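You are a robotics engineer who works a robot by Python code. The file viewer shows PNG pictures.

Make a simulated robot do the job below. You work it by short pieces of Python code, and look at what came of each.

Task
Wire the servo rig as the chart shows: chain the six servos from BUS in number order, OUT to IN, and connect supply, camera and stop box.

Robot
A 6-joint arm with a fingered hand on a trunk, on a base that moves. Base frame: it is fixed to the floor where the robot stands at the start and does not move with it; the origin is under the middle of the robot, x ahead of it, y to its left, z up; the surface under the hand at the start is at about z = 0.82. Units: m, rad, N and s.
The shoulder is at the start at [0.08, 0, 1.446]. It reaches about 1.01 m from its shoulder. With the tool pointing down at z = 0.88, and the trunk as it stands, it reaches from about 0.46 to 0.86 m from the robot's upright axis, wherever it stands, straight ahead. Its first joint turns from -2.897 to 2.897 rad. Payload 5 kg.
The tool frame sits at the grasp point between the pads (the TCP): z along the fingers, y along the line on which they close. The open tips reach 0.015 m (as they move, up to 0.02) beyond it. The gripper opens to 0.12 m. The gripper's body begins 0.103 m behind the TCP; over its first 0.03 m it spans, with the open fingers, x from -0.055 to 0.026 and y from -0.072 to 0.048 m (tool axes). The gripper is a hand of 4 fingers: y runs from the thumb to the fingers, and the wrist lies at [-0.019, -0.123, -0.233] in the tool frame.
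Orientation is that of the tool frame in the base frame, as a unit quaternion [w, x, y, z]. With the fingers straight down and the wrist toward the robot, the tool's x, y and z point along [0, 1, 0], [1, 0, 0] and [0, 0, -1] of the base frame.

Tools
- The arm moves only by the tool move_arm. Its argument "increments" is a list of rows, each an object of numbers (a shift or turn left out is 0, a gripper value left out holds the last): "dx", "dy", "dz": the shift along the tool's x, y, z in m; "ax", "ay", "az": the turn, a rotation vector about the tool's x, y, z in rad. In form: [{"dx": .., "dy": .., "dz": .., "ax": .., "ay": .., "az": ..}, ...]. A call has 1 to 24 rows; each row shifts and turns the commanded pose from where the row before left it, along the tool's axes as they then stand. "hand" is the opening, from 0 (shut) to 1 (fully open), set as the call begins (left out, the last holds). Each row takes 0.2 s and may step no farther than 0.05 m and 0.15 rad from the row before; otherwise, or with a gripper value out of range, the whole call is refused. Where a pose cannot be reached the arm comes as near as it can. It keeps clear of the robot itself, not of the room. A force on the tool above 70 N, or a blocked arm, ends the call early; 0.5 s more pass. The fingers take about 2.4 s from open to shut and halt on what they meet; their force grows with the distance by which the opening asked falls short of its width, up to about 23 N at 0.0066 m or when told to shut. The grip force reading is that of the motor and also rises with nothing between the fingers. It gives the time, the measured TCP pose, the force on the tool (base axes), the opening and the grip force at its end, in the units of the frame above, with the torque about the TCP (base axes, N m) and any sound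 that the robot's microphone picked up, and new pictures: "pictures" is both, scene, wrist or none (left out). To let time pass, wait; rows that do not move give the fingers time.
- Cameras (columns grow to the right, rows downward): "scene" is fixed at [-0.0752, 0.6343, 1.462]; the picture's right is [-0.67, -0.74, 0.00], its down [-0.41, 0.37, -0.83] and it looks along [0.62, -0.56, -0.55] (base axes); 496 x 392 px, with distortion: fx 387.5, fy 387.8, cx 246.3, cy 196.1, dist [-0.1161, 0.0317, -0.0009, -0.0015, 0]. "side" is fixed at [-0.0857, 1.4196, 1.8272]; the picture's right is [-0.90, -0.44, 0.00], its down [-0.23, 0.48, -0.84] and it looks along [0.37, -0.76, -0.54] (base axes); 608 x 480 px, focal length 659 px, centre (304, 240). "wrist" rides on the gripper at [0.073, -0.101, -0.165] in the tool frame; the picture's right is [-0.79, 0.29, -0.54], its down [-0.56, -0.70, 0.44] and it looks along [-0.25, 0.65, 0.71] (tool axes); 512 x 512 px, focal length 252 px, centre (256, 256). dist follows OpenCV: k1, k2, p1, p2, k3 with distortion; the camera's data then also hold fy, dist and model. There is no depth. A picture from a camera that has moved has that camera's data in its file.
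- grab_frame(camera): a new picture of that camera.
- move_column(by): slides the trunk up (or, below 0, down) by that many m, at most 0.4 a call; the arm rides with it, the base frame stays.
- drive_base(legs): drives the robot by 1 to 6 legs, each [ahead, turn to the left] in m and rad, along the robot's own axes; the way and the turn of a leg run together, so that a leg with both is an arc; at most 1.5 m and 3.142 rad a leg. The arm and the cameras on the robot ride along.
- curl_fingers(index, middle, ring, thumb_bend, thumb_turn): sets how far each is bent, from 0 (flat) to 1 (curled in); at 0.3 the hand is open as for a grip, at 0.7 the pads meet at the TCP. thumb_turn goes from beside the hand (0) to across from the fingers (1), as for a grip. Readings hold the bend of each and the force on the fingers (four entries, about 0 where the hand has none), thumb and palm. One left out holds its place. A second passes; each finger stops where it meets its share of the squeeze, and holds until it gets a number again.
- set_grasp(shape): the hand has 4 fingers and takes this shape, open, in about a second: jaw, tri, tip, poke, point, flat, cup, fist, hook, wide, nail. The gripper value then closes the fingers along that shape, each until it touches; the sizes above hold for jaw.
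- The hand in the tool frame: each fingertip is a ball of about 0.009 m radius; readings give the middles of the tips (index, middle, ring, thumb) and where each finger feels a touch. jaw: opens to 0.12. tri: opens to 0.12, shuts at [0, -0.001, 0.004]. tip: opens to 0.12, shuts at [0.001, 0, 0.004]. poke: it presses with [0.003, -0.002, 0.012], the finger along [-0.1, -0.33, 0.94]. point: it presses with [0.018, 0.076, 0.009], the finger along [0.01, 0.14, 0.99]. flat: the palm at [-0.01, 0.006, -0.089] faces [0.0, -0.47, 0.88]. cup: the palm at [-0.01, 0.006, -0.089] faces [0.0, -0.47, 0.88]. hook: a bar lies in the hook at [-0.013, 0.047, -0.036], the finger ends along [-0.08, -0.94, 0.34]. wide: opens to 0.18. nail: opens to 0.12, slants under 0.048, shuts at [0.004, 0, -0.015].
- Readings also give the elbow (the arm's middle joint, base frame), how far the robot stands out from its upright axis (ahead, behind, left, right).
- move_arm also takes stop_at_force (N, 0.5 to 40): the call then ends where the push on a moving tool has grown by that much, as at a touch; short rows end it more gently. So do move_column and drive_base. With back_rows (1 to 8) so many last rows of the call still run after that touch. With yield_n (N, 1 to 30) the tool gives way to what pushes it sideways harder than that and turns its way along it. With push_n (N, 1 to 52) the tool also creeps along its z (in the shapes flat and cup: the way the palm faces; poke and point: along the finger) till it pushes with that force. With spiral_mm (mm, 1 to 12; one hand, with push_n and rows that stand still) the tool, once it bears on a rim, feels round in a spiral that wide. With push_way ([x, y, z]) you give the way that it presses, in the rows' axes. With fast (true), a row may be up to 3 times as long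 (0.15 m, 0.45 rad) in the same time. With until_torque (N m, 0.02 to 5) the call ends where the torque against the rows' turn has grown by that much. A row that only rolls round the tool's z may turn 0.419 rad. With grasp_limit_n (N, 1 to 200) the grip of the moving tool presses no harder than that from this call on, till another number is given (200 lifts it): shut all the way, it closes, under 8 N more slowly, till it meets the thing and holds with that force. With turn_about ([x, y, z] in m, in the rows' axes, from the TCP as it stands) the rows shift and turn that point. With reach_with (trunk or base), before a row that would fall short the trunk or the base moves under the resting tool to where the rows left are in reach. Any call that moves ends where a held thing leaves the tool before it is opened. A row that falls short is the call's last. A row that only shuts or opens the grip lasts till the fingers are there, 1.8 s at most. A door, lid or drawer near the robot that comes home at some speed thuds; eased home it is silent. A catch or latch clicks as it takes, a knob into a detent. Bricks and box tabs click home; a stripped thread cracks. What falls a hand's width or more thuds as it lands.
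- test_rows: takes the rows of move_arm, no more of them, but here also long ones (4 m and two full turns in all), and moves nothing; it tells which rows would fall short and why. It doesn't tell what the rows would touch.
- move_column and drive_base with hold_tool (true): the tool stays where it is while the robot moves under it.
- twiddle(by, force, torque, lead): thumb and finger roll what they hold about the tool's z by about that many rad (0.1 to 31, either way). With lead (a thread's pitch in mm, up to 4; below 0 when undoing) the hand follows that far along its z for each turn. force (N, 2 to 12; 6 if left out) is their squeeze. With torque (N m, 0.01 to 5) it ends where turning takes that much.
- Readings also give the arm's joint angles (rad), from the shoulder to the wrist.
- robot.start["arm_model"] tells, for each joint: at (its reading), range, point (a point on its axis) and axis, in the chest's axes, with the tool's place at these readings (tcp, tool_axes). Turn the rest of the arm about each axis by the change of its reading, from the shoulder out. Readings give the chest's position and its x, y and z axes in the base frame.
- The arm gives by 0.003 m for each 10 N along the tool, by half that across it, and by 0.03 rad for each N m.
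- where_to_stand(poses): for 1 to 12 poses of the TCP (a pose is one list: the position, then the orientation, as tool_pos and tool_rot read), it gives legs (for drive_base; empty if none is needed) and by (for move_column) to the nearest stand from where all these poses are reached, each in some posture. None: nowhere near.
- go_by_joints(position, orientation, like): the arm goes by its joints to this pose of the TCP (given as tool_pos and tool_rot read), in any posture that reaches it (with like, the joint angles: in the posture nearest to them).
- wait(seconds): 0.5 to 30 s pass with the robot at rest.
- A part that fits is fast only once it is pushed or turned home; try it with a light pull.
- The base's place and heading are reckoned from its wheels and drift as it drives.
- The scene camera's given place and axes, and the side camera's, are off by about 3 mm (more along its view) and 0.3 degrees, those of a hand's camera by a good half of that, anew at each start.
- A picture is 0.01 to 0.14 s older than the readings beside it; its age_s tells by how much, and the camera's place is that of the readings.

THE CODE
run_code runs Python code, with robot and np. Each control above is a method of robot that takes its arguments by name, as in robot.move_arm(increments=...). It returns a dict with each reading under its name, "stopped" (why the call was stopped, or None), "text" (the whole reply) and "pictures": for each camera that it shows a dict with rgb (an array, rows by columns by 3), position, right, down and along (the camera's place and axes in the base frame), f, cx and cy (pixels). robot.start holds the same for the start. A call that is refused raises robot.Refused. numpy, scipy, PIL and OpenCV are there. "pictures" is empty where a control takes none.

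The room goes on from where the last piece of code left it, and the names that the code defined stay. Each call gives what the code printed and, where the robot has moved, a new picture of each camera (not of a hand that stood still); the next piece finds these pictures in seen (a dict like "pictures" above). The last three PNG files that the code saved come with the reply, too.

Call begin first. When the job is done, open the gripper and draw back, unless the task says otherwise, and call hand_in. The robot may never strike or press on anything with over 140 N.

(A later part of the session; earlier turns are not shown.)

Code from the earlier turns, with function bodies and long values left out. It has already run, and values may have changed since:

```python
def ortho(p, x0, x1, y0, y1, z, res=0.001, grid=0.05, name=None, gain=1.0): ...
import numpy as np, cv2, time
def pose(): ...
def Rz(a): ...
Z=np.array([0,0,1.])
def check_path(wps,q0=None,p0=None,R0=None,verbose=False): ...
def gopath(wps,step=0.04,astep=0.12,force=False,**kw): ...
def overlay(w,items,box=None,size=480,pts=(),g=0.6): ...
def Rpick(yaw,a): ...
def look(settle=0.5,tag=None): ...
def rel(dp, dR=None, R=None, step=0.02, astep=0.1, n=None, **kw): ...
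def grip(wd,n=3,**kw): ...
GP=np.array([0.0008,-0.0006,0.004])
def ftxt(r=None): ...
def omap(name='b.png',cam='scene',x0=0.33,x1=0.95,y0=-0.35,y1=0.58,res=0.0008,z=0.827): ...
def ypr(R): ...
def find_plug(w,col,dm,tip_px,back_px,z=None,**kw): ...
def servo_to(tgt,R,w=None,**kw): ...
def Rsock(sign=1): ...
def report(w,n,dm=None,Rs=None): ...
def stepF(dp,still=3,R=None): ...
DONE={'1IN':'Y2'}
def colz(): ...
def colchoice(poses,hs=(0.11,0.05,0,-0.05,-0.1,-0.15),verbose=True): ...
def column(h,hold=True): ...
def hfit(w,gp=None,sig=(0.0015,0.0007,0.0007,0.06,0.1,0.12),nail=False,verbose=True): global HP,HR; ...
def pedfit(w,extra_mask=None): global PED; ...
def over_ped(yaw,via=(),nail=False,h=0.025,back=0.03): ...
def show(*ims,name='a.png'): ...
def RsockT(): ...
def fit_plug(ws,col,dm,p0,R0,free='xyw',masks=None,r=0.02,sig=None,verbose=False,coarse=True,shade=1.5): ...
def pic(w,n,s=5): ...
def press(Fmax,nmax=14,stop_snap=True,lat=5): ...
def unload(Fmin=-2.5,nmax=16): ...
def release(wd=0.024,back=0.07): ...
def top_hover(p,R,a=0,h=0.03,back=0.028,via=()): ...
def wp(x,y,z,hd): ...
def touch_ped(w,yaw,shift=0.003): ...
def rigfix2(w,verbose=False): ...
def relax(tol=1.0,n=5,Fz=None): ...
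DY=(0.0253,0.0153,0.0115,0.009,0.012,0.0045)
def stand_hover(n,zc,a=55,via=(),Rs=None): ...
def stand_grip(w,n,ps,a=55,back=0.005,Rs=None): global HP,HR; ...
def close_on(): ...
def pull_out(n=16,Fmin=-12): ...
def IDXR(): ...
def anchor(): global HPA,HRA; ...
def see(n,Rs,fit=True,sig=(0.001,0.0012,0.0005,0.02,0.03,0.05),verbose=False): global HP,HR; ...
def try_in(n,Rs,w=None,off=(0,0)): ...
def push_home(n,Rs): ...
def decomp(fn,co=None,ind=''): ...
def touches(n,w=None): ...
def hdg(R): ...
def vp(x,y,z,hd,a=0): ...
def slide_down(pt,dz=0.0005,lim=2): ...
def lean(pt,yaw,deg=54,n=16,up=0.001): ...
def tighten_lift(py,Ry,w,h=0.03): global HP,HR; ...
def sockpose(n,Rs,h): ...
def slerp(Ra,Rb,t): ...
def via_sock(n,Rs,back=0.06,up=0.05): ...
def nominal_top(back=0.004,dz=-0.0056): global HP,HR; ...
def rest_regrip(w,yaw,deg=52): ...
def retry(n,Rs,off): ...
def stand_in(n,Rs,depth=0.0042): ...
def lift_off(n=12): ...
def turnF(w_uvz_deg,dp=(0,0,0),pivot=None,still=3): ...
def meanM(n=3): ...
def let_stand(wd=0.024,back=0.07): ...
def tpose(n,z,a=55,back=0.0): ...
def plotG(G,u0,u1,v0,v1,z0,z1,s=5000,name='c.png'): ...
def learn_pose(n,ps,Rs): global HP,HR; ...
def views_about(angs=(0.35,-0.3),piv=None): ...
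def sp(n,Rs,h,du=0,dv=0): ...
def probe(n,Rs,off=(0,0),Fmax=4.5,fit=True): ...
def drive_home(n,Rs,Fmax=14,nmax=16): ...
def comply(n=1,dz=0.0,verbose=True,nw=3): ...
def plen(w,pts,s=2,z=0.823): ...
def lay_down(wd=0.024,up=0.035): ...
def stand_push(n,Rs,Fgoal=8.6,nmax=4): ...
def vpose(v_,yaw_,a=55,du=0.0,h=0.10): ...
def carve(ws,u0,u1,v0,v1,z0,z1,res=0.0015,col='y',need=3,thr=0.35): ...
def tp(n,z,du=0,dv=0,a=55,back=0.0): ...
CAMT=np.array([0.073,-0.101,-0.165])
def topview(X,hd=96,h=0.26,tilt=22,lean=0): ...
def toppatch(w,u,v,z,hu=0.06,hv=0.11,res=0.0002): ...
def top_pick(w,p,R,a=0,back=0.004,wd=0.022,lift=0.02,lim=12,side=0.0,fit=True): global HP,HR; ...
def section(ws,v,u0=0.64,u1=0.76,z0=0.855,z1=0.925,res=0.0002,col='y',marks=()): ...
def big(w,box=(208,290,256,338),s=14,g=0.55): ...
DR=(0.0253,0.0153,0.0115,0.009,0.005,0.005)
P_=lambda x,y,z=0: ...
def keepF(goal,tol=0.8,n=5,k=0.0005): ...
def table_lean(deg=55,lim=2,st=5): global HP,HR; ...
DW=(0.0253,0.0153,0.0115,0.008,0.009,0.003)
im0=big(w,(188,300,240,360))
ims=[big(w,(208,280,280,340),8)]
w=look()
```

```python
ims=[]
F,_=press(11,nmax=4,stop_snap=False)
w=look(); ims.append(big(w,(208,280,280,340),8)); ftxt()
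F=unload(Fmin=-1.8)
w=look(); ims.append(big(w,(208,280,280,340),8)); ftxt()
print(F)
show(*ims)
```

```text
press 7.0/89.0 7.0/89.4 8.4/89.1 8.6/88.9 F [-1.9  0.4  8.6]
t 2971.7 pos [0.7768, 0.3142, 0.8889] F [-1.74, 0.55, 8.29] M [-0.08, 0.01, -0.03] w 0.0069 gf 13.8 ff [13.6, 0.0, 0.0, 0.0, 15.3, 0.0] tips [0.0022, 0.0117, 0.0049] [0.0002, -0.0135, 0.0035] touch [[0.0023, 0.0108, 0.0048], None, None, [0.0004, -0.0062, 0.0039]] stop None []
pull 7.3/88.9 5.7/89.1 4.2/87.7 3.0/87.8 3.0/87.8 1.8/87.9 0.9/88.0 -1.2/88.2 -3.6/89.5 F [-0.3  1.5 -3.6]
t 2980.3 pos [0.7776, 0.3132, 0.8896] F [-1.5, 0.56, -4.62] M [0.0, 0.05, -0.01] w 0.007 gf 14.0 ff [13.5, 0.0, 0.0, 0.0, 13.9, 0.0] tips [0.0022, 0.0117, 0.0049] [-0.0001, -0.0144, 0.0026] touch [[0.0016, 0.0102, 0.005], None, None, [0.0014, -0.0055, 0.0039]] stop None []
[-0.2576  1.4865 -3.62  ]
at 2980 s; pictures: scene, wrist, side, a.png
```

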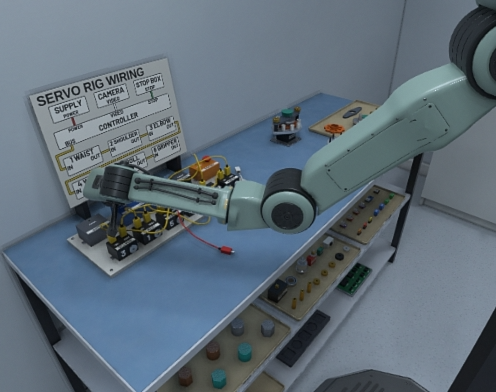

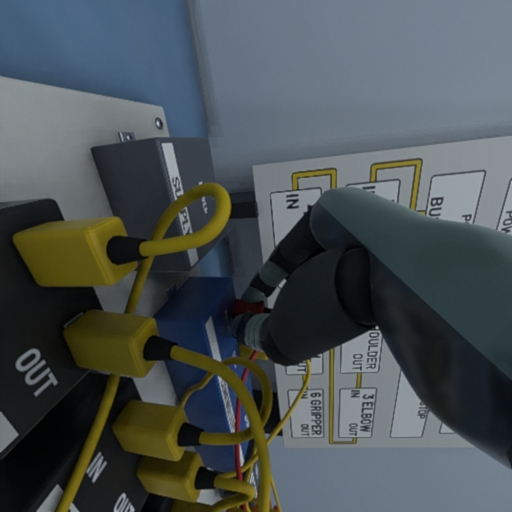

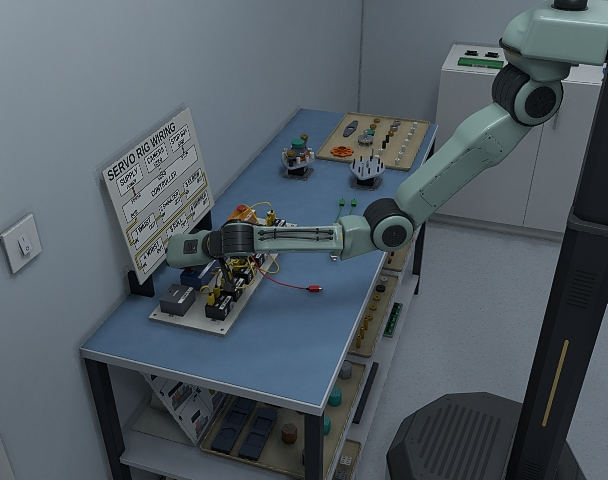

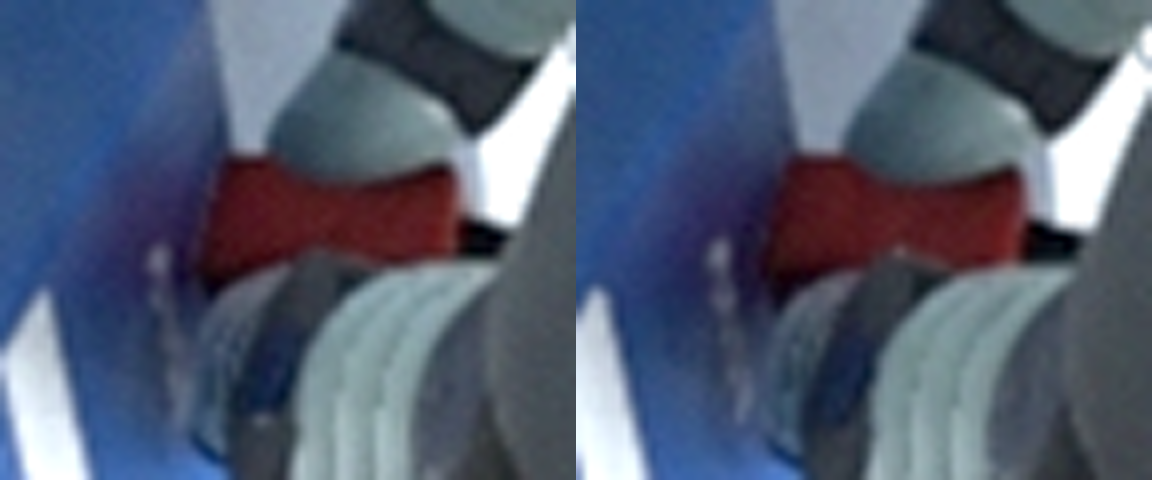

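```python
DONE['cP']=True
stepF((0,0,-0.001))
release()
ftxt()
w=look()
show(w['rgb'], big(w,(150,230,330,380),4))
```

```text
t 2987.7 pos [0.7499, 0.3559, 0.9451] F [0.2, 0.2, 0.2] M [-0.02, -0.01, -0.02] w 0.0266 gf 0.0 ff [0.1, 0.0, 0.0, 0.1, 0.1, 0.0] tips [0.0016, 0.0221, 0.0056] [0.0002, -0.0222, 0.003] touch None stop None []
at 2988 s; pictures: scene, wrist, side, a.png
```

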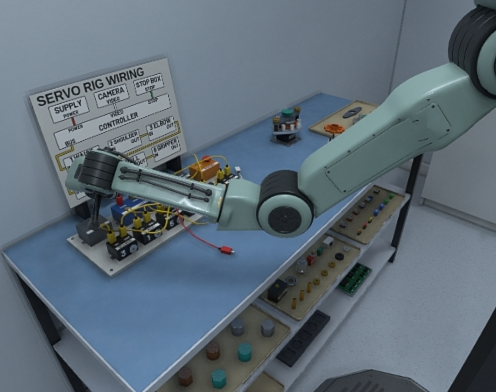

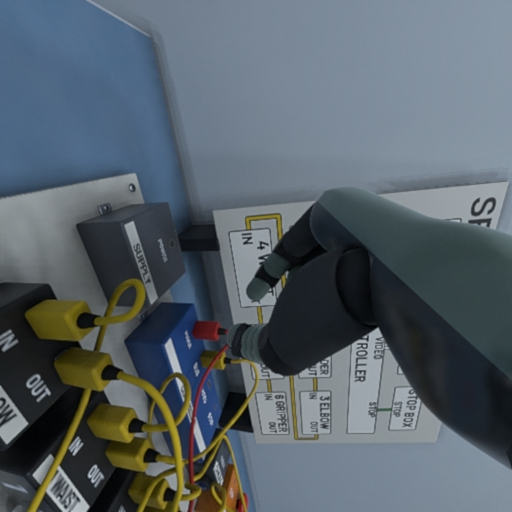

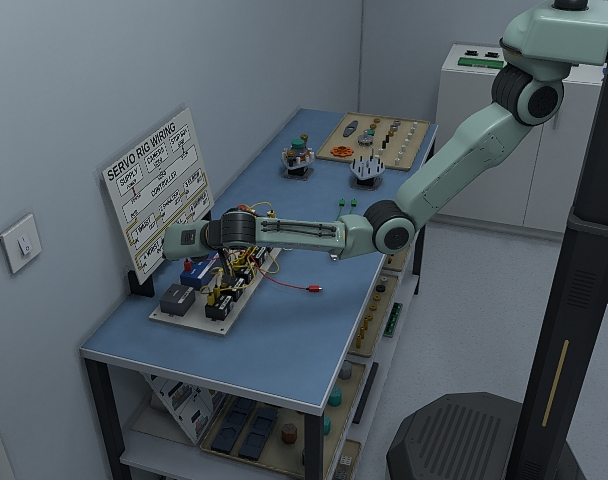

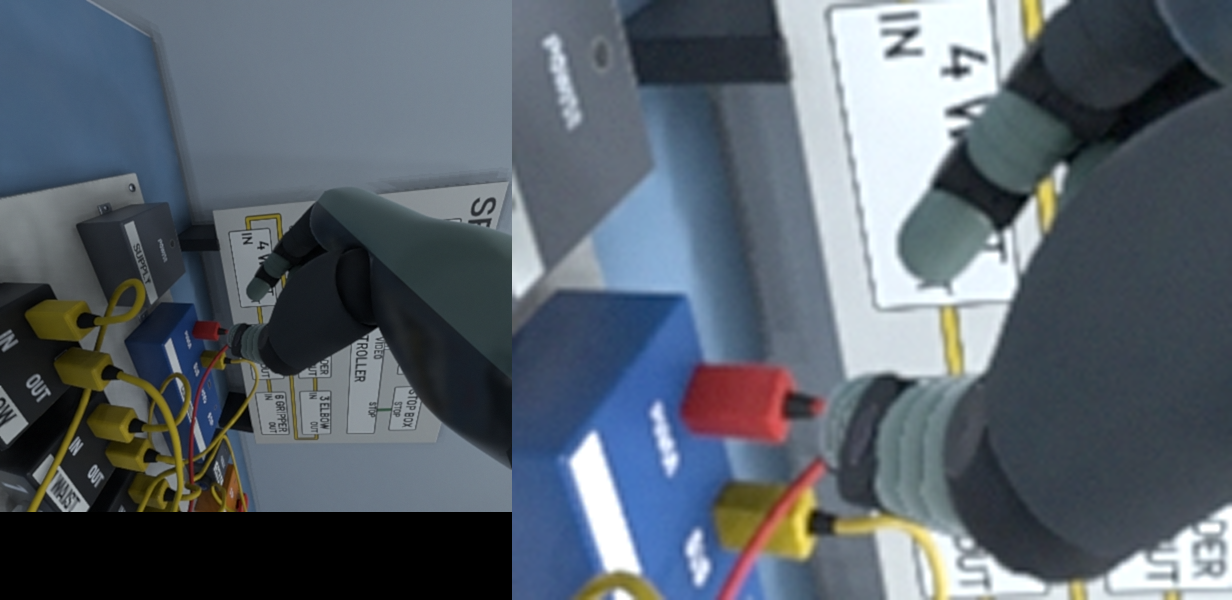

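```python
r=rel(Z*0.08,step=0.02,stop_at_force=4); ftxt()
for f in [vp,wp,sp,via_sock,colchoice,column,find_plug,fit_plug,top_hover,top_pick,lay_down,over_ped,rest_regrip,topview,toppatch,ortho,omap,rel,grip,Rsock,RsockT]:
    try:
        print('-----',f.__name__)
        decomp(f)
    except Exception as e:
        print('ERR',e)
```

```text
, 0.05, 0, -0.05, -0.1, -0.15), verbose=True)
  _=CH(); cp=_0; cR=_1; out=[]; L34: for(hs)>L480; h=it; c=(np.array([cp[0],cp[1],(1.4458+h)]),cR); ms=[]; L118: for(poses)>L338; _=it; p=_0; R=_1; _=bestik(np.array(p),R,c); q=_0; e=_1; el=fk(q,c,pts=True)[2][3]; ms.append(((margin(q)-(e*30))-(max(0,(0.95-el[2]))*5))); >L118; L338: out.append(min(ms)); if(verbose)TRUE>L412; >L34; L412: print(h,np.round(ms,2)); >L34; L480: return hs[int(np.argmax(out))];
----- column
def column (h, hold=True)
  by=(h-colz()); if((abs(by)<0.008))FALSE>L60; return None; L60: by=min(by,(S['trunk travel left (down, up)'][1]-0.002)); r=upd(robot.move_column(by=float(by),hold_tool=hold)); if(r['stopped'])FALSE>L236; print('column:',r['stopped']); L236: settle(); return None;
----- find_plug
def find_plug (w, col, dm, tip_px, back_px, z=None, **kw)
  if(z)NOT_N>L38; >L40; L38: L40: z=z; a=onz(*[w]+tip_px+(z+0.003),**); b=onz(*[w]+back_px+(z+0.003),**); d=(a-b); yaw=np.arctan2(d[1],d[0]); c=(b+((unit(d)*dm[0])/2)); c[2]=z; return fit_plug(*([w],col,dm,c,Rz(yaw)),**kw);
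----- fit_plug
def fit_plug (ws, col, dm, p0, R0, free='xyw', masks=None, r=0.02, sig=None, verbose=False, coarse=True, shade=1.5)
  dat=[]; L50: for(enumerate(ws))>L478; _=it; k=_0; w=_1; bx=boxof(w,p0,r); M=linmask(w['rgb'],col); if(masks)NONE>L132; if(masks[k])NOT_N>L224; L132: >L300; L224: L300: ok=(1-(masks[k]>0).astype(np.float32)); ok=ok[((bx[1],bx[3]),(bx[0],bx[2]))]; dat.append([w,grid(bx),M[((bx[1],bx[3]),(bx[0],bx[2]))],ok]+lumof(w,col,bx,ok)); >L50; L478: np.ones(M.shape,np.float32); L496: for(free)>L540; c=it; >L496; L540: free+'xyzwpr'.index(c); c=c; idx=[]; st=np.array((([0.0002]*3)+([0.015]*3)))[idx]; if((len(ws)>1))FALSE>L672; >L674; L672: L674: nv=0; st=np.r_[(st,([0.0002]*(3*nv)))]; lat=np.cross(Z,R0[((None,None),0)]); if((np.linalg.norm(lat)>0.2))FALSE>L890; >L906; L890: L906: lat=R0[((None,None),1)]; mk=<fn>; x=np.zeros(len(st)); if(coarse)FALSE>L1004; >L1006; L1004: L1006: L1008: for((1.5, 0))>L1432; s=it; if((s<2))FALSE>L1368; _=mk(x); p=_0; R=_1; L1052: for(dat)>L1364; d_=it; m0=(sil(d_[0],d_[1],p,R,dm,r=0.001)[0]>0.3).astype(np.uint8); if(s)FALSE>L1248; >L1250; L1248: L1250: near=m0(np.ones,(9, 9)((5, 5),np.uint8)); d_[3]=(d_[3]*near); if(s)FALSE>L1338; >L1052; L1338: d_[5]=(d_[5]*m0); >L1052; L1364: L1368: f=<fn>; _=lm(f,x,st,10); x=_0; rr=_1; >L1008; L1432: (dat,dm,idx,mk,nv,s,shade,st); return (mk(x)+(float((rr@rr)))); (1.5, 0); c=(4.0, 1.5, 0);
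----- top_hover
def top_hover (p, R, a=0, h=0.03, back=0.028, via=())
  yaw=np.arctan2(R[(1, 0)],R[(0, 0)]); Rp=Rpick(yaw,np.radians(a)); d=Rz(yaw)[((None,None),0)]; gopath((list(via)+[((((p+(Z*h))-(d*back))-(Rp@GP)),Rp)]),step=0.03,astep=0.12); w=look(); _=fit_plug([w],COL,DM,p,R,masks=[fingermask(w)]); p2=_0; R2=_1; c=_2; print('plug',p2,ypr(R2).round(1),('moved %.1f'%(np.linalg.norm((p2-p))*1000)),('cost %.0f'%c)); return (w,p2,R2,overlay(w,[(p2,R2,DM)],size=360));
----- top_pick
def top_pick (w, p, R, a=0, back=0.004, wd=0.022, lift=0.02, lim=12, side=0.0, fit=True)
  grip(wd,2); yaw_=np.arctan2(R[(1, 0)],R[(0, 0)]); Rp=Rpick(yaw_,np.radians(a)); d=Rz(yaw_)[((None,None),0)]; tg=<fn>; servo_to(tg(p,0.026),Rp,w,step=0.01); w=look(); servo_to(tg(p,0.017),Rp,w,step=0.004,stop_at_force=3); w=look(); if(fit)FALSE>L532; _=fit_plug([w],COL,DM,p,R,free='xy',masks=[fingermask(w)],coarse=False); p2=_0; R2=_1; c=_2; dd=np.linalg.norm((p2-p)); print(('refit moved %.1f cost %.0f'%((dd*1000),c))); if((dd<0.003))FALSE>L532; p=p2; L532: servo_to(tg(p,0.016),Rp,w,step=0.004); settle(); rel((0, 0, -0.008),step=0.0015,stop_at_force=4); w=look(); L658: for(range(5))>L760; i_=it; ff=S['finger forces']; if((max(ff[0],ff[4])>1.0))FALSE>L730; range(5); >L764; L730: stepF((0, 0, -0.001)); >L658; L760: (Rp,back,d,side); L764: w=look(); _=tool_of(w); pt_=_0; Rt=_1; HP=(Rt.T@(p-pt_)); HR=(Rt.T@R); print('plug centre from pinch',((HR.T@(HP-GP))*1000).round(1),('pinch height %.1f'%(((pt_+(Rt@GP))[2]-ZT)*1000)),'ff',S['finger forces']); im0=ovh(w,dm=DM,size=360,box=(210, 275, 285, 350)); upd(robot.move_arm(increments=([{}]*8),hand=0,grasp_limit_n=lim,push_n=4)); rel([0,0,lift],step=0.004); w=look(); ftxt(); off=(HR.T@(HP-GP)); HP=(GP+(HR@np.array([off[0],-0.0003,off[2]]))); if(fit)FALSE>L1416; hfit(w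,sig=(0.001, 0.0007, 0.0005, 0.04, 0.06, 0.06)); L1416: return (w,np.hstack([im0,ovh(w,dm=DM,size=360,box=(210, 275, 285, 350))]));
----- lay_down
def lay_down (wd=0.024, up=0.035)
  _=pose(); p=_0; R=_1; zc=(p+(R@HP))[2]; dz=(zc-(ZT+(DM[2]/2))); if((dz>0.006))FALSE>L144; rel([0,0,-(dz-0.004)],step=0.004,stop_at_force=3); L144: settle(); rel((0, 0, -0.008),step=0.001,stop_at_force=2); _=pose(); p=_0; R=_1; c=(p+(R@HP)); Rp=(R@HR); grip(wd,4); rel([0,0,up],step=0.006); return (c,Rp);
----- over_ped
def over_ped (yaw, via=(), nail=False, h=0.025, back=0.03)
  Rt=(Rz(yaw)@HR.T); pt=(PED[0]+(Z*0.012)); gopath((list(via)+[((((pt+(Z*h))-(Rt@HP))-(Rz(yaw)[((None,None),0)]*back)),Rt)]),step=0.015,astep=0.08); w=look(); hfit(w,nail=nail); pedfit(w); return (w,overlay(w,[(held(w)+(DM)),(PED+(DY))],(165, 255, 295, 385),size=400));
----- rest_regrip
def rest_regrip (w, yaw, deg=52)
  _=touch_ped(w,yaw); w=_0; pt=_1; im1=_2; slide_down(pt); _=lean(pt,yaw,deg); w=_0; py=_1; Ry=_2; im3=_3; w=tighten_lift(py,Ry,w); ftxt(); return (w,np.hstack([im1,im3,ovh(w,dm=DM,size=360,box=(205, 275, 285, 355))]));
----- topview
def topview (X, hd=96, h=0.26, tilt=22, lean=0)
  R=(Rpick(np.radians(hd),np.radians(lean))@rv([np.radians(tilt),0,0])); return (((np.array(X)+(Z*h))-(R@CAMT)),R);
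----- toppatch
def toppatch (w, u, v, z, hu=0.06, hv=0.11, res=0.0002)
  im=gam(patch(w,uv2p(u,v,z),U,V,hu,hv,res)).copy(); return im;
----- ortho
def ortho (p, x0, x1, y0, y1, z, res=0.001, grid=0.05, name=None, gain=1.0)
  xs=np.arange(x1,x0,-res); ys=np.arange(y1,y0,-res); _=np.meshgrid(ys,xs); Y=_0; X=_1; uv=proj(p,np.stack([X,Y,np.full_like(X,z)],-1)).astype(np.float32); im=cv2.remap(p['rgb'],uv[(Ellipsis, 0)],uv[(Ellipsis, 1)],cv2.INTER_CUBIC); if((gain!=1))FALSE>L558; im=np.clip((im.astype(float)*gain),0,255).astype(np.uint8); L558: if(grid)FALSE>L1596; ov=im.copy(); L698: for(np.arange((np.ceil((x0/grid))*grid),x1,grid))>L844; gx=it; r=int(round(((x1-gx)/res))); cv2.line(ov,(0,r),(im.shape[1],r),(255, 255, 255),1); >L698; L844: np.arange((np.ceil((x0/grid))*grid),x1,grid); L940: for(np.arange((np.ceil((y0/grid))*grid),y1,grid))>L1086; gy=it; c=int(round(((y1-gy)/res))); cv2.line(ov,(c,0),(c,im.shape[0]),(255, 255, 255),1); >L940; L1086: np.arange((np.ceil((y0/grid))*grid),y1,grid); im=cv2.addWeighted(im,0.8,ov,0.2,0); L1232: for(np.arange((np.ceil((x0/grid))*grid),x1,grid))>L1364; gx=it; r=int(round(((x1-gx)/res))); cv2.putText(im,('%.3f'%gx),(2,(r-2)),0,0.4,(255, 255, 0),1); >L1232; L1364: np.arange((np.ceil((x0/grid))*grid),x1,grid); L1460: for(np.arange((np.ceil((y0/grid))*grid),y1,grid))>L1592; gy=it; c=int(round(((y1-gy)/res))); cv2.putText(im,('%.3f'%gy),((c+2),12),0,0.4,(255, 255, 0),1); >L1460; L1592: np.arange((np.ceil((y0/grid))*grid),y1,grid); L1596: if(name)FALSE>L1682; Image.fromarray(im).save(name); L1682: return im;
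----- omap
def omap (name='b.png', cam='scene', x0=0.33, x1=0.95, y0=-0.35, y1=0.58, res=0.0008, z=0.827)
  s=grab(cam); ortho(s,x0,x1,y0,y1,z,res,name=name,gain=1.3); return s;
----- rel
def rel (dp, dR=None, R=None, step=0.02, astep=0.1, n=None, **kw)
  if(R)NOT_N>L34; R=pose()[1]; L34: if(dR)NOT_N>L44; >L50; L44: L50: R1=(dR@R); rows=rows_between(np.zeros(3),R,np.array(dp,float),R1,step,astep,n); L212: for(range(0,len(rows),24))>L324; i=it; r=upd(robot.move_arm(*(),**{'increments',rows[i:(i+24)]}+kw)); if(r['stopped'])TRUE>L318; >L212; L318: range(0,len(rows),24); return r; L324: return r;
----- grip
def grip (wd, n=3, **kw)
  return upd(robot.move_arm(*(),**{('increments', 'hand'):([{}]*n),float((wd/0.12))}+kw));
----- Rsock
def Rsock (sign=1)
  x=-Z; z=(-U*sign); return np.array([x,np.cross(z,x),z]).T;
----- RsockT
def RsockT ()
  x=-Z; z=V; return np.array([x,np.cross(z,x),z]).T;
at 2992 s; pictures: scene, wrist, side
```

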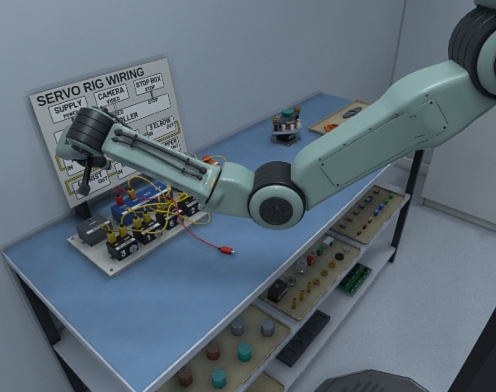

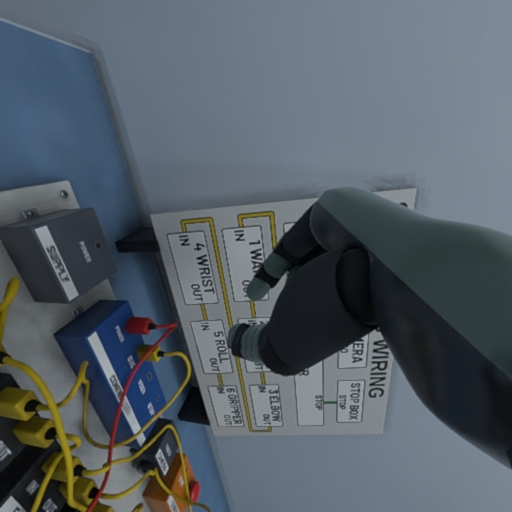

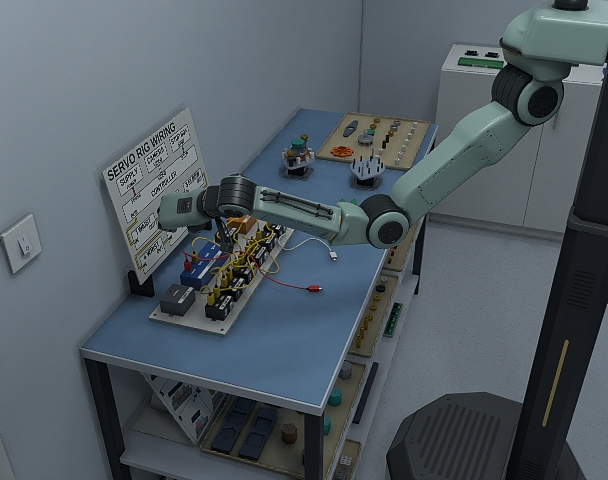

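```python
for f in [vp,wp,sp,via_sock,touch_ped,slide_down,lean,tighten_lift,pedfit,Rpick,gopath,servo_to,hfit,report,stand_hover,stand_grip,close_on,learn_pose,pull_out]:
    try:
        print('-----',f.__name__)
        decomp(f)
    except Exception as e:
        print('ERR',e)
print(GP, CAMT, DR, DW, DY)
```

```text
----- vp
def vp (x, y, z, hd, a=0)
  R=Rpick(np.radians(hd),np.radians(a)); return ((np.array([x,y,z])-(R@GP)),R);
----- wp
def wp (x, y, z, hd)
  R=(Rz(np.radians(hd))@HR.T); return ((np.array([x,y,z])-(R@HP)),R);
----- sp
def sp (n, Rs, h, du=0, dv=0)
  _=sockpose(n,Rs,h); p=_0; R=_1; return (((p+(U*du))+(V*dv)),R);
----- via_sock
def via_sock (n, Rs, back=0.06, up=0.05)
  _=pose(); p=_0; R=_1; _=sockpose(n,Rs,up); pe=_0; Re=_1; pe=(pe-(U*back)); pm=((p+pe)/2); pm[2]=max((p[2]+0.02),(pe[2]-0.005)); return [(pm,slerp(R,Re,0.5)),(pe,Re)];
----- touch_ped
def touch_ped (w, yaw, shift=0.003)
  Rt=(Rz(yaw)@HR.T); pt=((PED[0]+(Z*0.012))+(Rz(yaw)[((None,None),0)]*shift)); servo_to(((pt+(Z*0.008))-(Rt@HP)),Rt,w,step=0.01); w=look(); servo_to(((pt+(Z*0.004))-(Rt@HP)),Rt,w,step=0.01); settle(); rel((0, 0, -0.009),step=0.001,stop_at_force=2); w=look(); print('set down at',((held(w)[0]-pt)*1000).round(1),S['finger forces']); return (w,pt,overlay(w,[(held(w)+(DM)),(PED+(DY))],(205, 275, 285, 355),size=360));
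----- slide_down
def slide_down (pt, dz=0.0005, lim=2)
  upd(robot.move_arm(increments=([{}]*4),hand=0,grasp_limit_n=lim)); log=[]; L96: for(range(12))>L292; i=it; _=pose(); p=_0; R=_1; hh=((p+(R@GP))[2]-pt[2]); if((hh<(dz+0.0004)))FALSE>L186; range(12); >L296; L186: F=stepF((0, 0, -0.001)); log.append(('%.1f/%.1f'%(F[2],(hh*1000)))); if((F[2]>7))TRUE>L288; >L96; L288: >L296; L292: L296: _=pose(); p=_0; R=_1; print('slide',' '.join(log),('pinch over centre %.1f'%(((p+(R@GP))[2]-pt[2])*1000)),S['finger forces']); return None;
----- lean
def lean (pt, yaw, deg=54, n=16, up=0.001)
  _=pose(); p=_0; R=_1; Rb=(R@rv([0,np.radians(deg),0])); c=(p+(R@GP)); ck=check_path([((c-(Rb@GP)),Rb)]); if((ck[0]>0.002))TRUE>L202; if((ck[2]<0.93))FALSE>L248; L202: print('LEAN not reachable',ck); L248: r=upd(robot.move_arm(increments=rows_about(GP,[0,0,up],[0,np.radians(deg),0],n))); w=look(); ftxt(); _=fit_plug([w],COL,DM,pt,Rz(yaw),free='xywp',masks=[(1-validmask(w))],coarse=False); py=_0; Ry=_1; c=_2; print('on rest',py,ypr(Ry).round(1),('cost %.0f'%c)); return (w,py,Ry,overlay(w,[(py,Ry,DM)],(205, 275, 285, 355),size=360));
----- tighten_lift
def tighten_lift (py, Ry, w, h=0.03)
  _=tool_of(w); p=_0; R=_1; HP=(R.T@(py-p)); HR=(R.T@Ry); upd(robot.move_arm(increments=([{}]*5),hand=0,grasp_limit_n=GLIM)); rel([0,0,h],step=0.006); w=look(); off=(HR.T@(HP-GP)); print('centre from pinch',(off*1000).round(1)); HP=(GP+(HR@np.array([off[0],0.0003,np.clip(off[2],-0.002,0.002)]))); hfit(w,sig=(0.001, 0.0005, 0.0005, 0.05, 0.06, 0.08)); anchor(); print(('a_rel %.1f'%np.degrees(np.arctan2(HR[(2, 0)],HR[(0, 0)]))),'gf',S['gripper_force']); return w;
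----- pedfit
def pedfit (w, extra_mask=None)
  if((COL!=PEDCOL))FALSE>L264; >L284; L264: L284: mk=fingermask(w); _=fit_plug([w],PEDCOL,DY,PED[0],PED[1],masks=[mk],coarse=False); p=_0; R=_1; c=_2; print('ped',p,ypr(R)[0].round(1),('moved %.1f mm'%(np.linalg.norm((p-PED[0]))*1000)),('cost %.0f'%c)); PED=(p,R); return None;
----- Rpick
def Rpick (yaw, a)
  d=np.array([np.cos(yaw),np.sin(yaw),0]); z=((-Z*np.cos(a))+(d*np.sin(a))); x=((d*np.cos(a))+(Z*np.sin(a))); return np.array([x,np.cross(z,x),z]).T;
----- gopath
def gopath (wps, step=0.04, astep=0.12, force=False, **kw)
  _=check_path(wps); worst=_0; jump=_1; lo=_2; q=_3; if((worst>0.002))TRUE>L66; if((jump>0.7))TRUE>L66; if((lo<0.93))FALSE>L148; L66: if(force)TRUE>L148; print('PATH REFUSED',worst,jump,lo,q); check_path(wps,verbose=True); L148: _=pose(); p0=_0; R0=_1; rows=[]; L180: for(wps)>L280; _=it; p1=_0; R1=_1; p1=np.array(p1,float); rows=(rows+=rows_between(p0,R0,p1,R1,step,astep)); R0=R1; p0=p1; >L180; L280: L328: for(range(0,len(rows),24))>L486; i=it; r=upd(robot.move_arm(*(),**{'increments',rows[i:(i+24)]}+kw)); if(r['stopped'])TRUE>L434; >L328; L434: print('STOPPED',r['stopped']); L486: RuntimeError('stopped'); _=pose(); p=_0; R=_1; e=np.linalg.norm((p0-p)); ea=np.linalg.norm(Rot.from_matrix((R0.T@R)).as_rotvec()); if((e>0.005))TRUE>L762; if((ea>0.03))FALSE>L808; L762: print(('gopath err %.4f %.3f'%(e,ea)),r['text'][None:300]); L808: return r;
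----- servo_to
def servo_to (tgt, R, w=None, **kw)
  if(w)TRUE>L38; L38: w=look(); _=tool_of(w); p=_0; Rc=_1; return rel(*((tgt-p),(R@Rc.T)),**{'R',Rc}+kw);
----- hfit
def hfit (w, gp=None, sig=(0.0015, 0.0007, 0.0007, 0.06, 0.1, 0.12), nail=False, verbose=True)
  if(nail)FALSE>L20; >L40; L20: L40: ok=validmask(w); if(nail)FALSE>L120; >L130; L120: L130: _=w(COL,DM,HP,HR,sig,sig=GN,gp=GP,ok=ok,verbose=verbose); HP=_0; HR=_1; return None;
----- report
def report (w, n, dm=None, Rs=None)
  if(dm)TRUE>L30; L30: dm=DM; if(Rs)NOT_N>L56; >L58; L56: L58: Rs=Rs; _=tool_of(w); p=_0; R=_1; t=((p+(R@tipof(HP,HR,dm)))-SOCK[n]); e=Rot.from_matrix(((R@HR)@Rs.T)).as_rotvec(); print('tip-socket uvz mm',(p2uv(t)*1000).round(2),'tilt about u,v,z deg',np.degrees(p2uv(e)).round(1)); return (t,e);
----- stand_hover
def stand_hover (n, zc, a=55, via=(), Rs=None)
  if(Rs)NOT_N>L28; >L30; L28: L30: Rs=Rs; Rt=(Rs@HRrel(np.radians(a)).T); pc=(SOCK[n]+(Z*zc)); tgt=((pc+(Z*0.005))-(Rt@GP)); gopath((list(via)+[((tgt-(Rt[((None,None),2)]*0.035)),Rt)]),step=0.02,astep=0.1,stop_at_force=4); w=look(); _=rigfix2(w,True); w=_0; k=_1; _=fit_plug([w],COL,DM,pc,Rs,free='z',masks=[(fingermask(w)|thinmask(w,COL))],coarse=False); ps=_0; Rs_=_1; c=_2; print('stands at',((ps-SOCK[n])*1000).round(1),('cost %.0f'%c)); return (w,ps,overlay(w,[(ps,Rs,DM)],size=360));
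----- stand_grip
def stand_grip (w, n, ps, a=55, back=0.005, Rs=None)
  if(Rs)NOT_N>L28; >L30; L28: L30: Rs=Rs; Rt=(Rs@HRrel(np.radians(a)).T); tgt=((ps+(Z*back))-(Rt@GP)); r=servo_to(tgt,Rt,w,step=0.004,stop_at_force=2.5); if(r['stopped'])FALSE>L224; ftxt(); L224: w=look(); _=rigfix2(w); w=_0; k=_1; servo_to(tgt,Rt,w,step=0.004,stop_at_force=2.5); w=look(); _=rigfix2(w); w=_0; k=_1; _=tool_of(w); p=_0; R=_1; print('off mm',(p2uv((p-tgt))*1000).round(1)); HP=(R.T@(ps-p)); HR=(R.T@Rs); return (w,pic(w,n,4));
----- close_on
def close_on ()
  upd(robot.move_arm(increments=([{}]*8),hand=0,grasp_limit_n=4)); relax(tol=0.8,n=3); upd(robot.move_arm(increments=([{}]*5),hand=0,grasp_limit_n=GLIM)); relax(tol=0.8,n=3,Fz=0); ftxt(); return None;
----- learn_pose
def learn_pose (n, ps, Rs)
  Hs=[]; L28: for(range(2))>L176; i=it; w=look(); _=rigfix2(w,True); w=_0; k=_1; _=tool_of(w); p=_0; R=_1; Hs.append((R.T@(ps-p))); >L28; L176: range(2); print('HP old',(HP*1000).round(1),'new',(np.array(Hs)*1000).round(1).tolist(),'tips mid',(tipsmid()*1000).round(1)); HP=np.mean(Hs,0); HR=(R.T@Rs); anchor(); return w;
----- pull_out
def pull_out (n=16, Fmin=-12)
  log=[]; L28: for(range(n))>L340; i=it; F=stepF((0, 0, 0.001)); log.append(('%.1f/%.1f'%(F[2],((S['tool_pos'][2]*1000)%100)))); ex=extra(); if(ex)FALSE>L226; log.append(str(ex)); L226: if((F[2]<Fmin))TRUE>L322; if((i>6))FALSE>L326; if((abs(F[2])<0.4))FALSE>L326; if((abs(Fp)<0.6))FALSE>L326; L322: range(n); >L344; L326: Fp=F[2]; >L28; L340: L344: print('pull',' '.join(log),'F',F.round(1)); return F;
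[ 0.0008 -0.0006  0.004 ] [ 0.073 -0.101 -0.165] (0.0253, 0.0153, 0.0115, 0.009, 0.005, 0.005) (0.0253, 0.0153, 0.0115, 0.008, 0.009, 0.003) (0.0253, 0.0153, 0.0115, 0.009, 0.012, 0.0045)
at 2992 s; pictures: none, as the robot has not moved
```

```python
p,R=pose()
t1=topview(np.array([0.56,0.14,0.83]),hd=96,h=0.30)
mid=((p+t1[0])/2+Z*0.03,slerp(R,t1[1],0.5))
h=colchoice([mid,t1],hs=(0.1,0.05,0,-0.05,-0.1))
print(h,t1[0],colz())
print(check_path([mid,t1]))
```

```text
0.1 [0.65 0.49]
0.05 [0.53 0.35]
0 [0.41 0.22]
-0.05 [0.3  0.09]
-0.1 [ 0.2  -0.33]
0.1 [0.5993 0.0707 0.9392] -0.09949999999999992
(0.010766565829227576, np.float64(0.1388344636273211), np.float64(0.9984147063206898), array([-0.097 ,  0.4581,  0.    ,  1.8325,  0.0044, -2.0071, -0.0059]))
at 2992 s; pictures: none, as the robot has not moved
```

```python
column(0.0)
t1=topview(np.array([0.56,0.14,0.83]),hd=96,h=0.34)
p,R=pose()
mid=((p+t1[0])/2+Z*0.04,slerp(R,t1[1],0.5))
print(check_path([mid,t1]))
gopath([mid,t1],step=0.03,astep=0.1)
w=look()
ortho(w,0.40,0.86,-0.14,0.40,0.827,0.0005,name='b.png',gain=1.3)
```

```text
(1.109251811122086e-07, np.float64(0.18249747480183687), np.float64(1.081560771922765), array([-0.0995,  0.3998,  0.    ,  1.7704,  0.0017, -1.9084, -0.0044]))
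at 2998 s; pictures: scene, wrist, side, b.png
```

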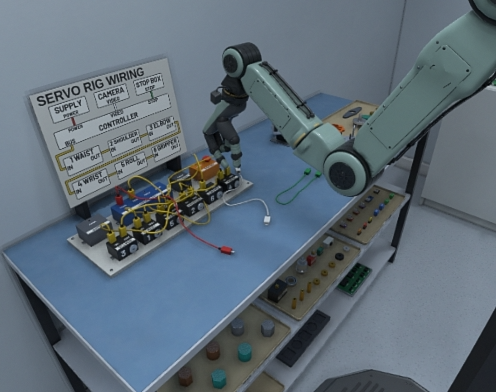

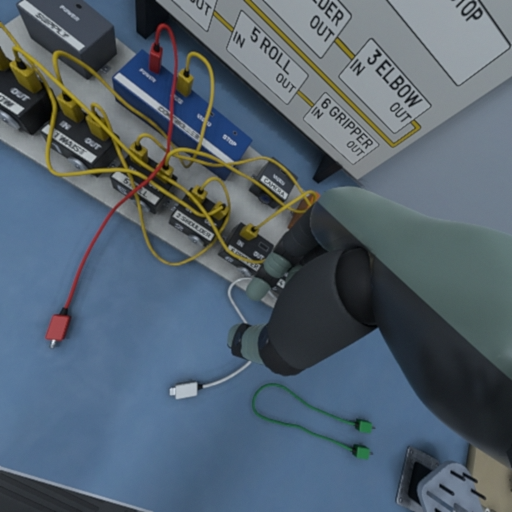

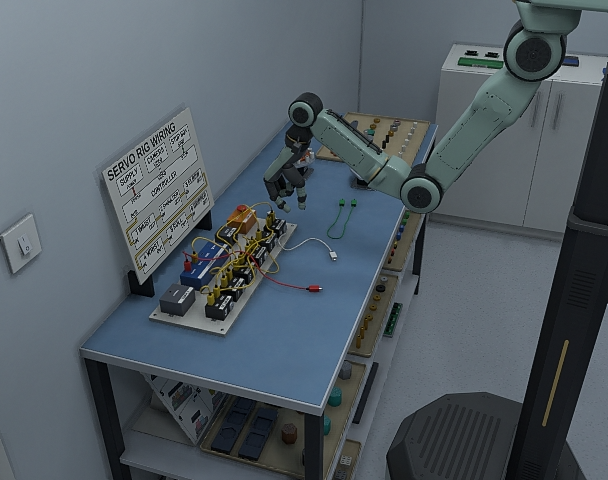

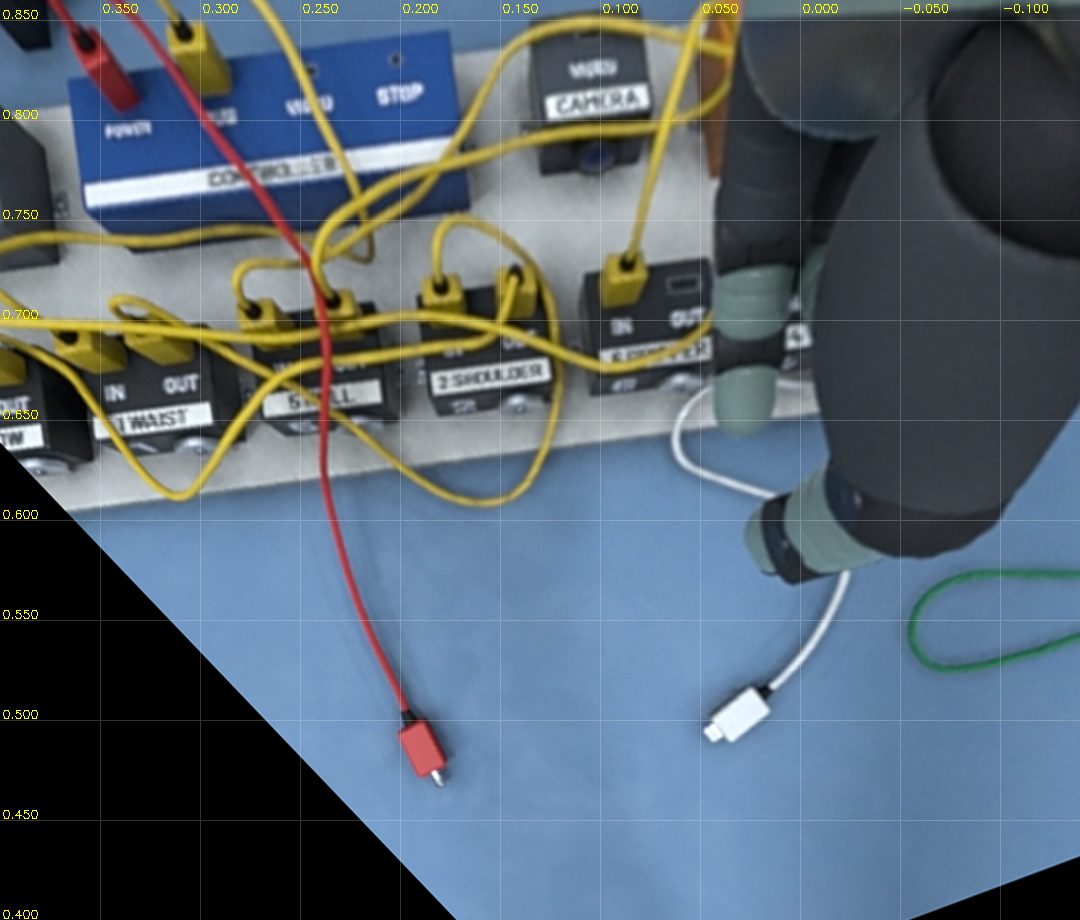

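```python
pr,Rr,c=find_plug(w,'r',DR,(54,340),(63,316)); print(pr,ypr(Rr),c)
pw,Rw,c=find_plug(w,'w',DW,(174,392),(198,388)); print(pw,ypr(Rw),c)
im=overlay(w,[(pr,Rr,DR)],size=360); im2=overlay(w,[(pw,Rw,DW)],size=360)
COL='w'; DM=DW
hw=ypr(Rw)[0]
h=colchoice([vp(pw[0],pw[1],0.84,hw),vp(0.54,0.14,0.84,138),vp(0.54,0.14,0.845,138,52),vp(pr[0],pr[1],0.84,205)],hs=(0.1,0.05,0.03,0))
print(h)
show(im,im2)
```

```text
[0.4864 0.1892 0.8267] [-153.4801   -0.        0.    ] 15.206047301507757
[0.5025 0.0305 0.8267] [127.9982  -0.       0.    ] 46.25383541825505
0.1 [ 0.2   0.32 -0.81  0.41]
0.05 [0.18 0.31 0.12 0.28]
0.03 [0.18 0.31 0.33 0.23]
0 [0.19 0.31 0.36 0.16]
0.03
at 2998 s; pictures: a.png
```

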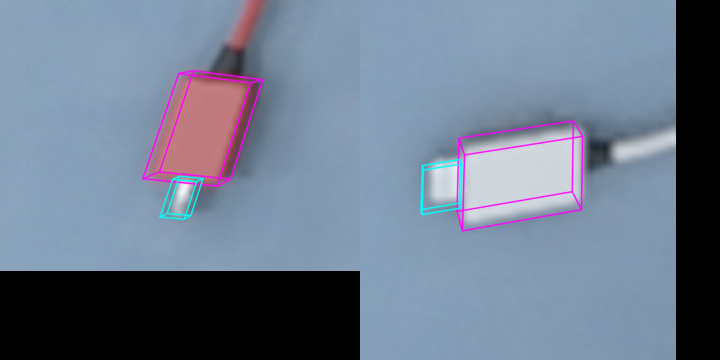

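```python
column(0.03)
grip(0.024,2)
w,p1,R1,im=top_hover(pw,Rw,via=[vp(0.53,0.03,0.90,hw)])
show(im,w['rgb'])
```

```text
plug [0.5037 0.0306 0.8267] [126.8  -0.    0. ] moved 1.2 cost 115
at 3003 s; pictures: scene, wrist, side, a.png
```

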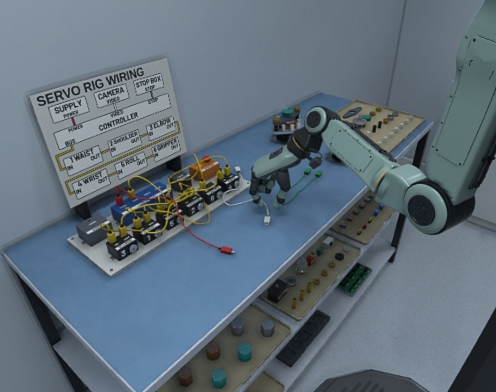

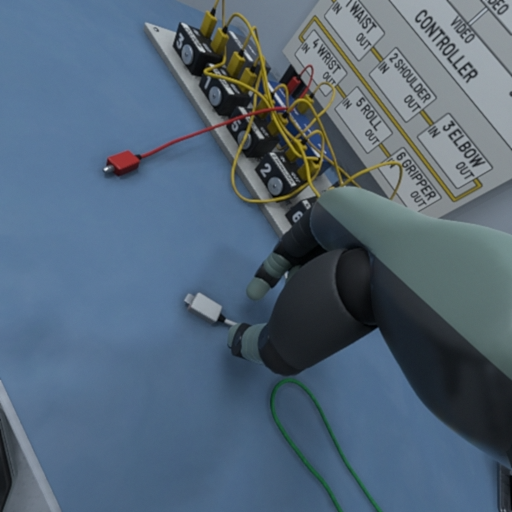

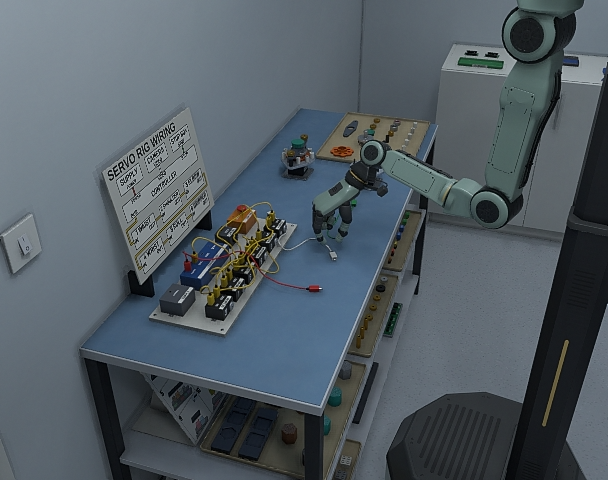

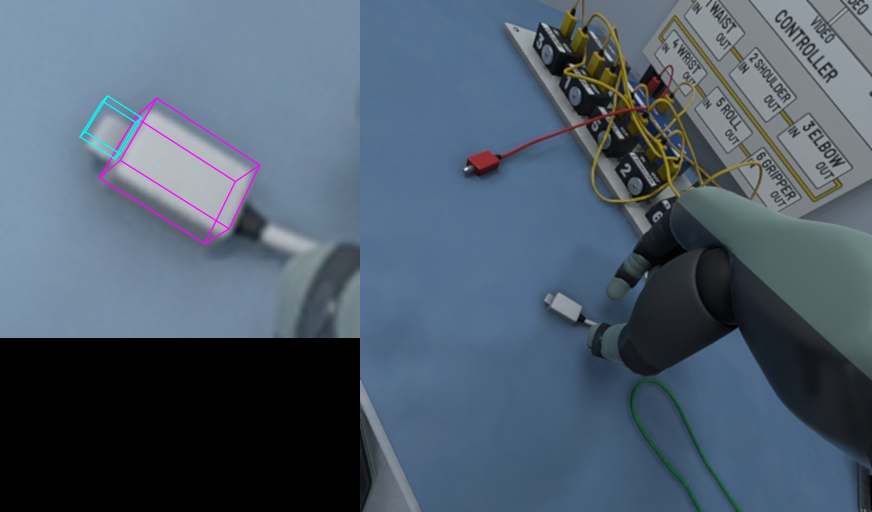

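```python
R1=Rz(np.radians(130.0)); p1=np.array([0.5033,0.0303,0.8267])
w,im=top_pick(w,p1,R1,back=0.003,fit=False,lift=0.015)
show(im,w['rgb'])
```

```text
plug centre from pinch [ 3.2 -0.6 -5.1] pinch height 10.8 ff [2.4, 0.1, 0.1, 0.0, 0.1, 0.0]
t 3016.6 pos [0.5049, 0.0277, 0.8493] F [0.15, 0.12, 0.11] M [0.03, -0.01, -0.01] w 0.0124 gf 11.7 ff [10.4, 0.0, 0.1, 0.0, 10.5, 0.0] tips [0.0016, 0.0152, 0.0052] [0.0014, -0.0148, 0.0031] touch [[0.0018, 0.0079, 0.0046], None, None, [0.0015, -0.0074, 0.0031]] stop None []
at 3017 s; pictures: scene, wrist, side, a.png
```

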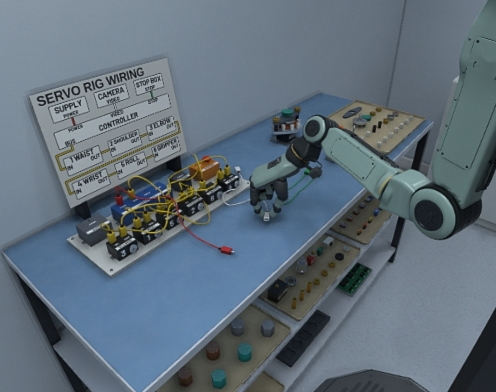

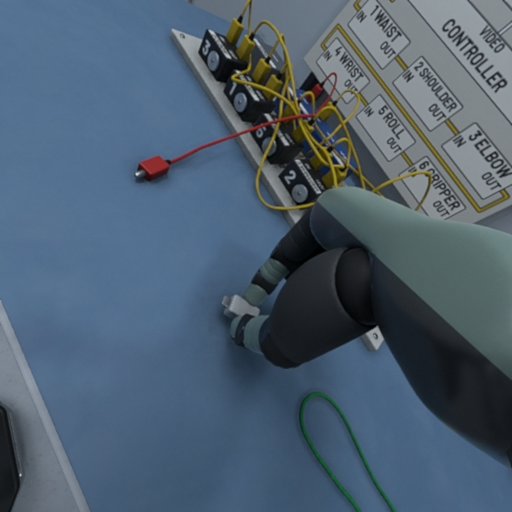

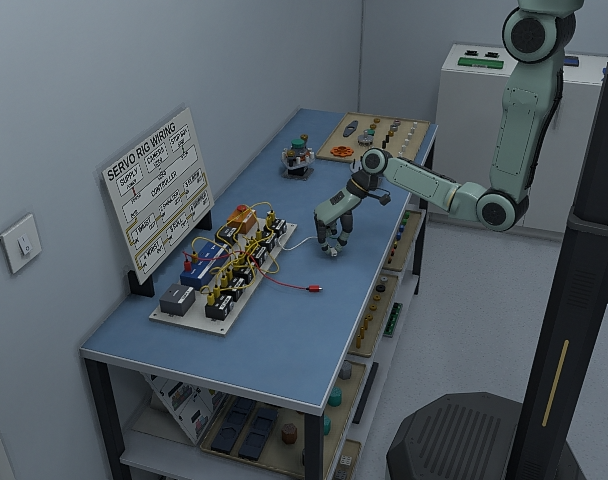

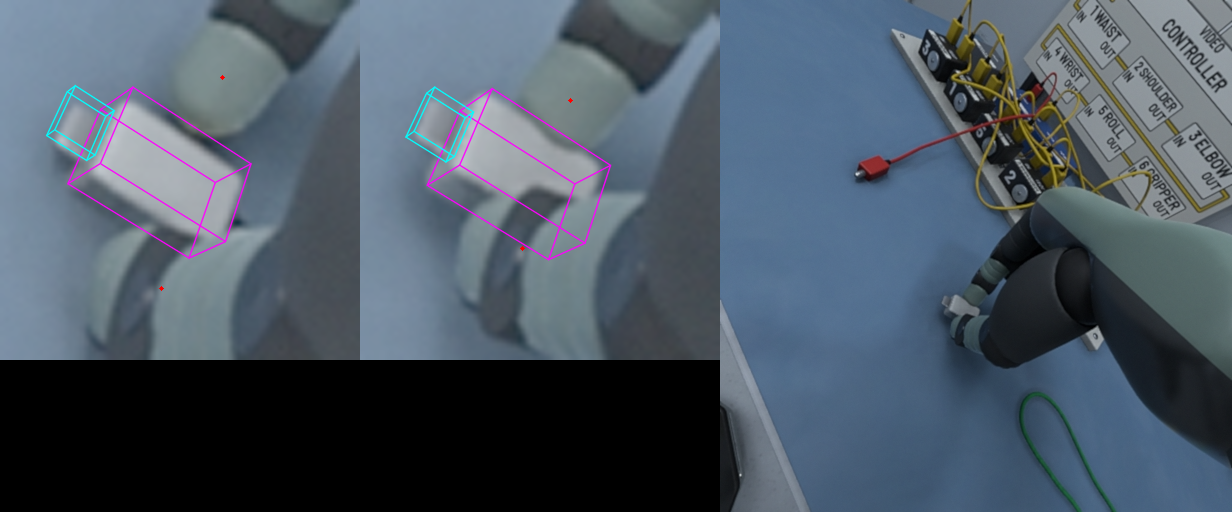

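```python
gopath([wp(0.52,0.085,0.838,132),wp(0.533,0.138,0.838,133)],step=0.01,astep=0.08,stop_at_force=3)
ftxt()
c,Rp=lay_down(up=0.05)
print(c,ypr(Rp))
w=look()
s=omap(x0=0.42,x1=0.88,y0=-0.3,y1=0.45,res=0.0008)
```

```text
t 3021.5 pos [0.5368, 0.1346, 0.8473] F [0.5, -0.1, 0.9] M [0.02, 0.03, 0.03] w 0.0124 gf 11.8 ff [10.4, 0.0, 0.1, 0.0, 10.5, 0.0] tips [0.0016, 0.0152, 0.0052] [0.0014, -0.0148, 0.0031] touch [[0.0018, 0.0084, 0.0049], None, None, [0.0009, -0.0084, 0.0026]] stop None []
[0.5338 0.1378 0.8259] [132.8855   0.1671  -0.0319]
at 3029 s; pictures: scene, wrist, side, b.png
```

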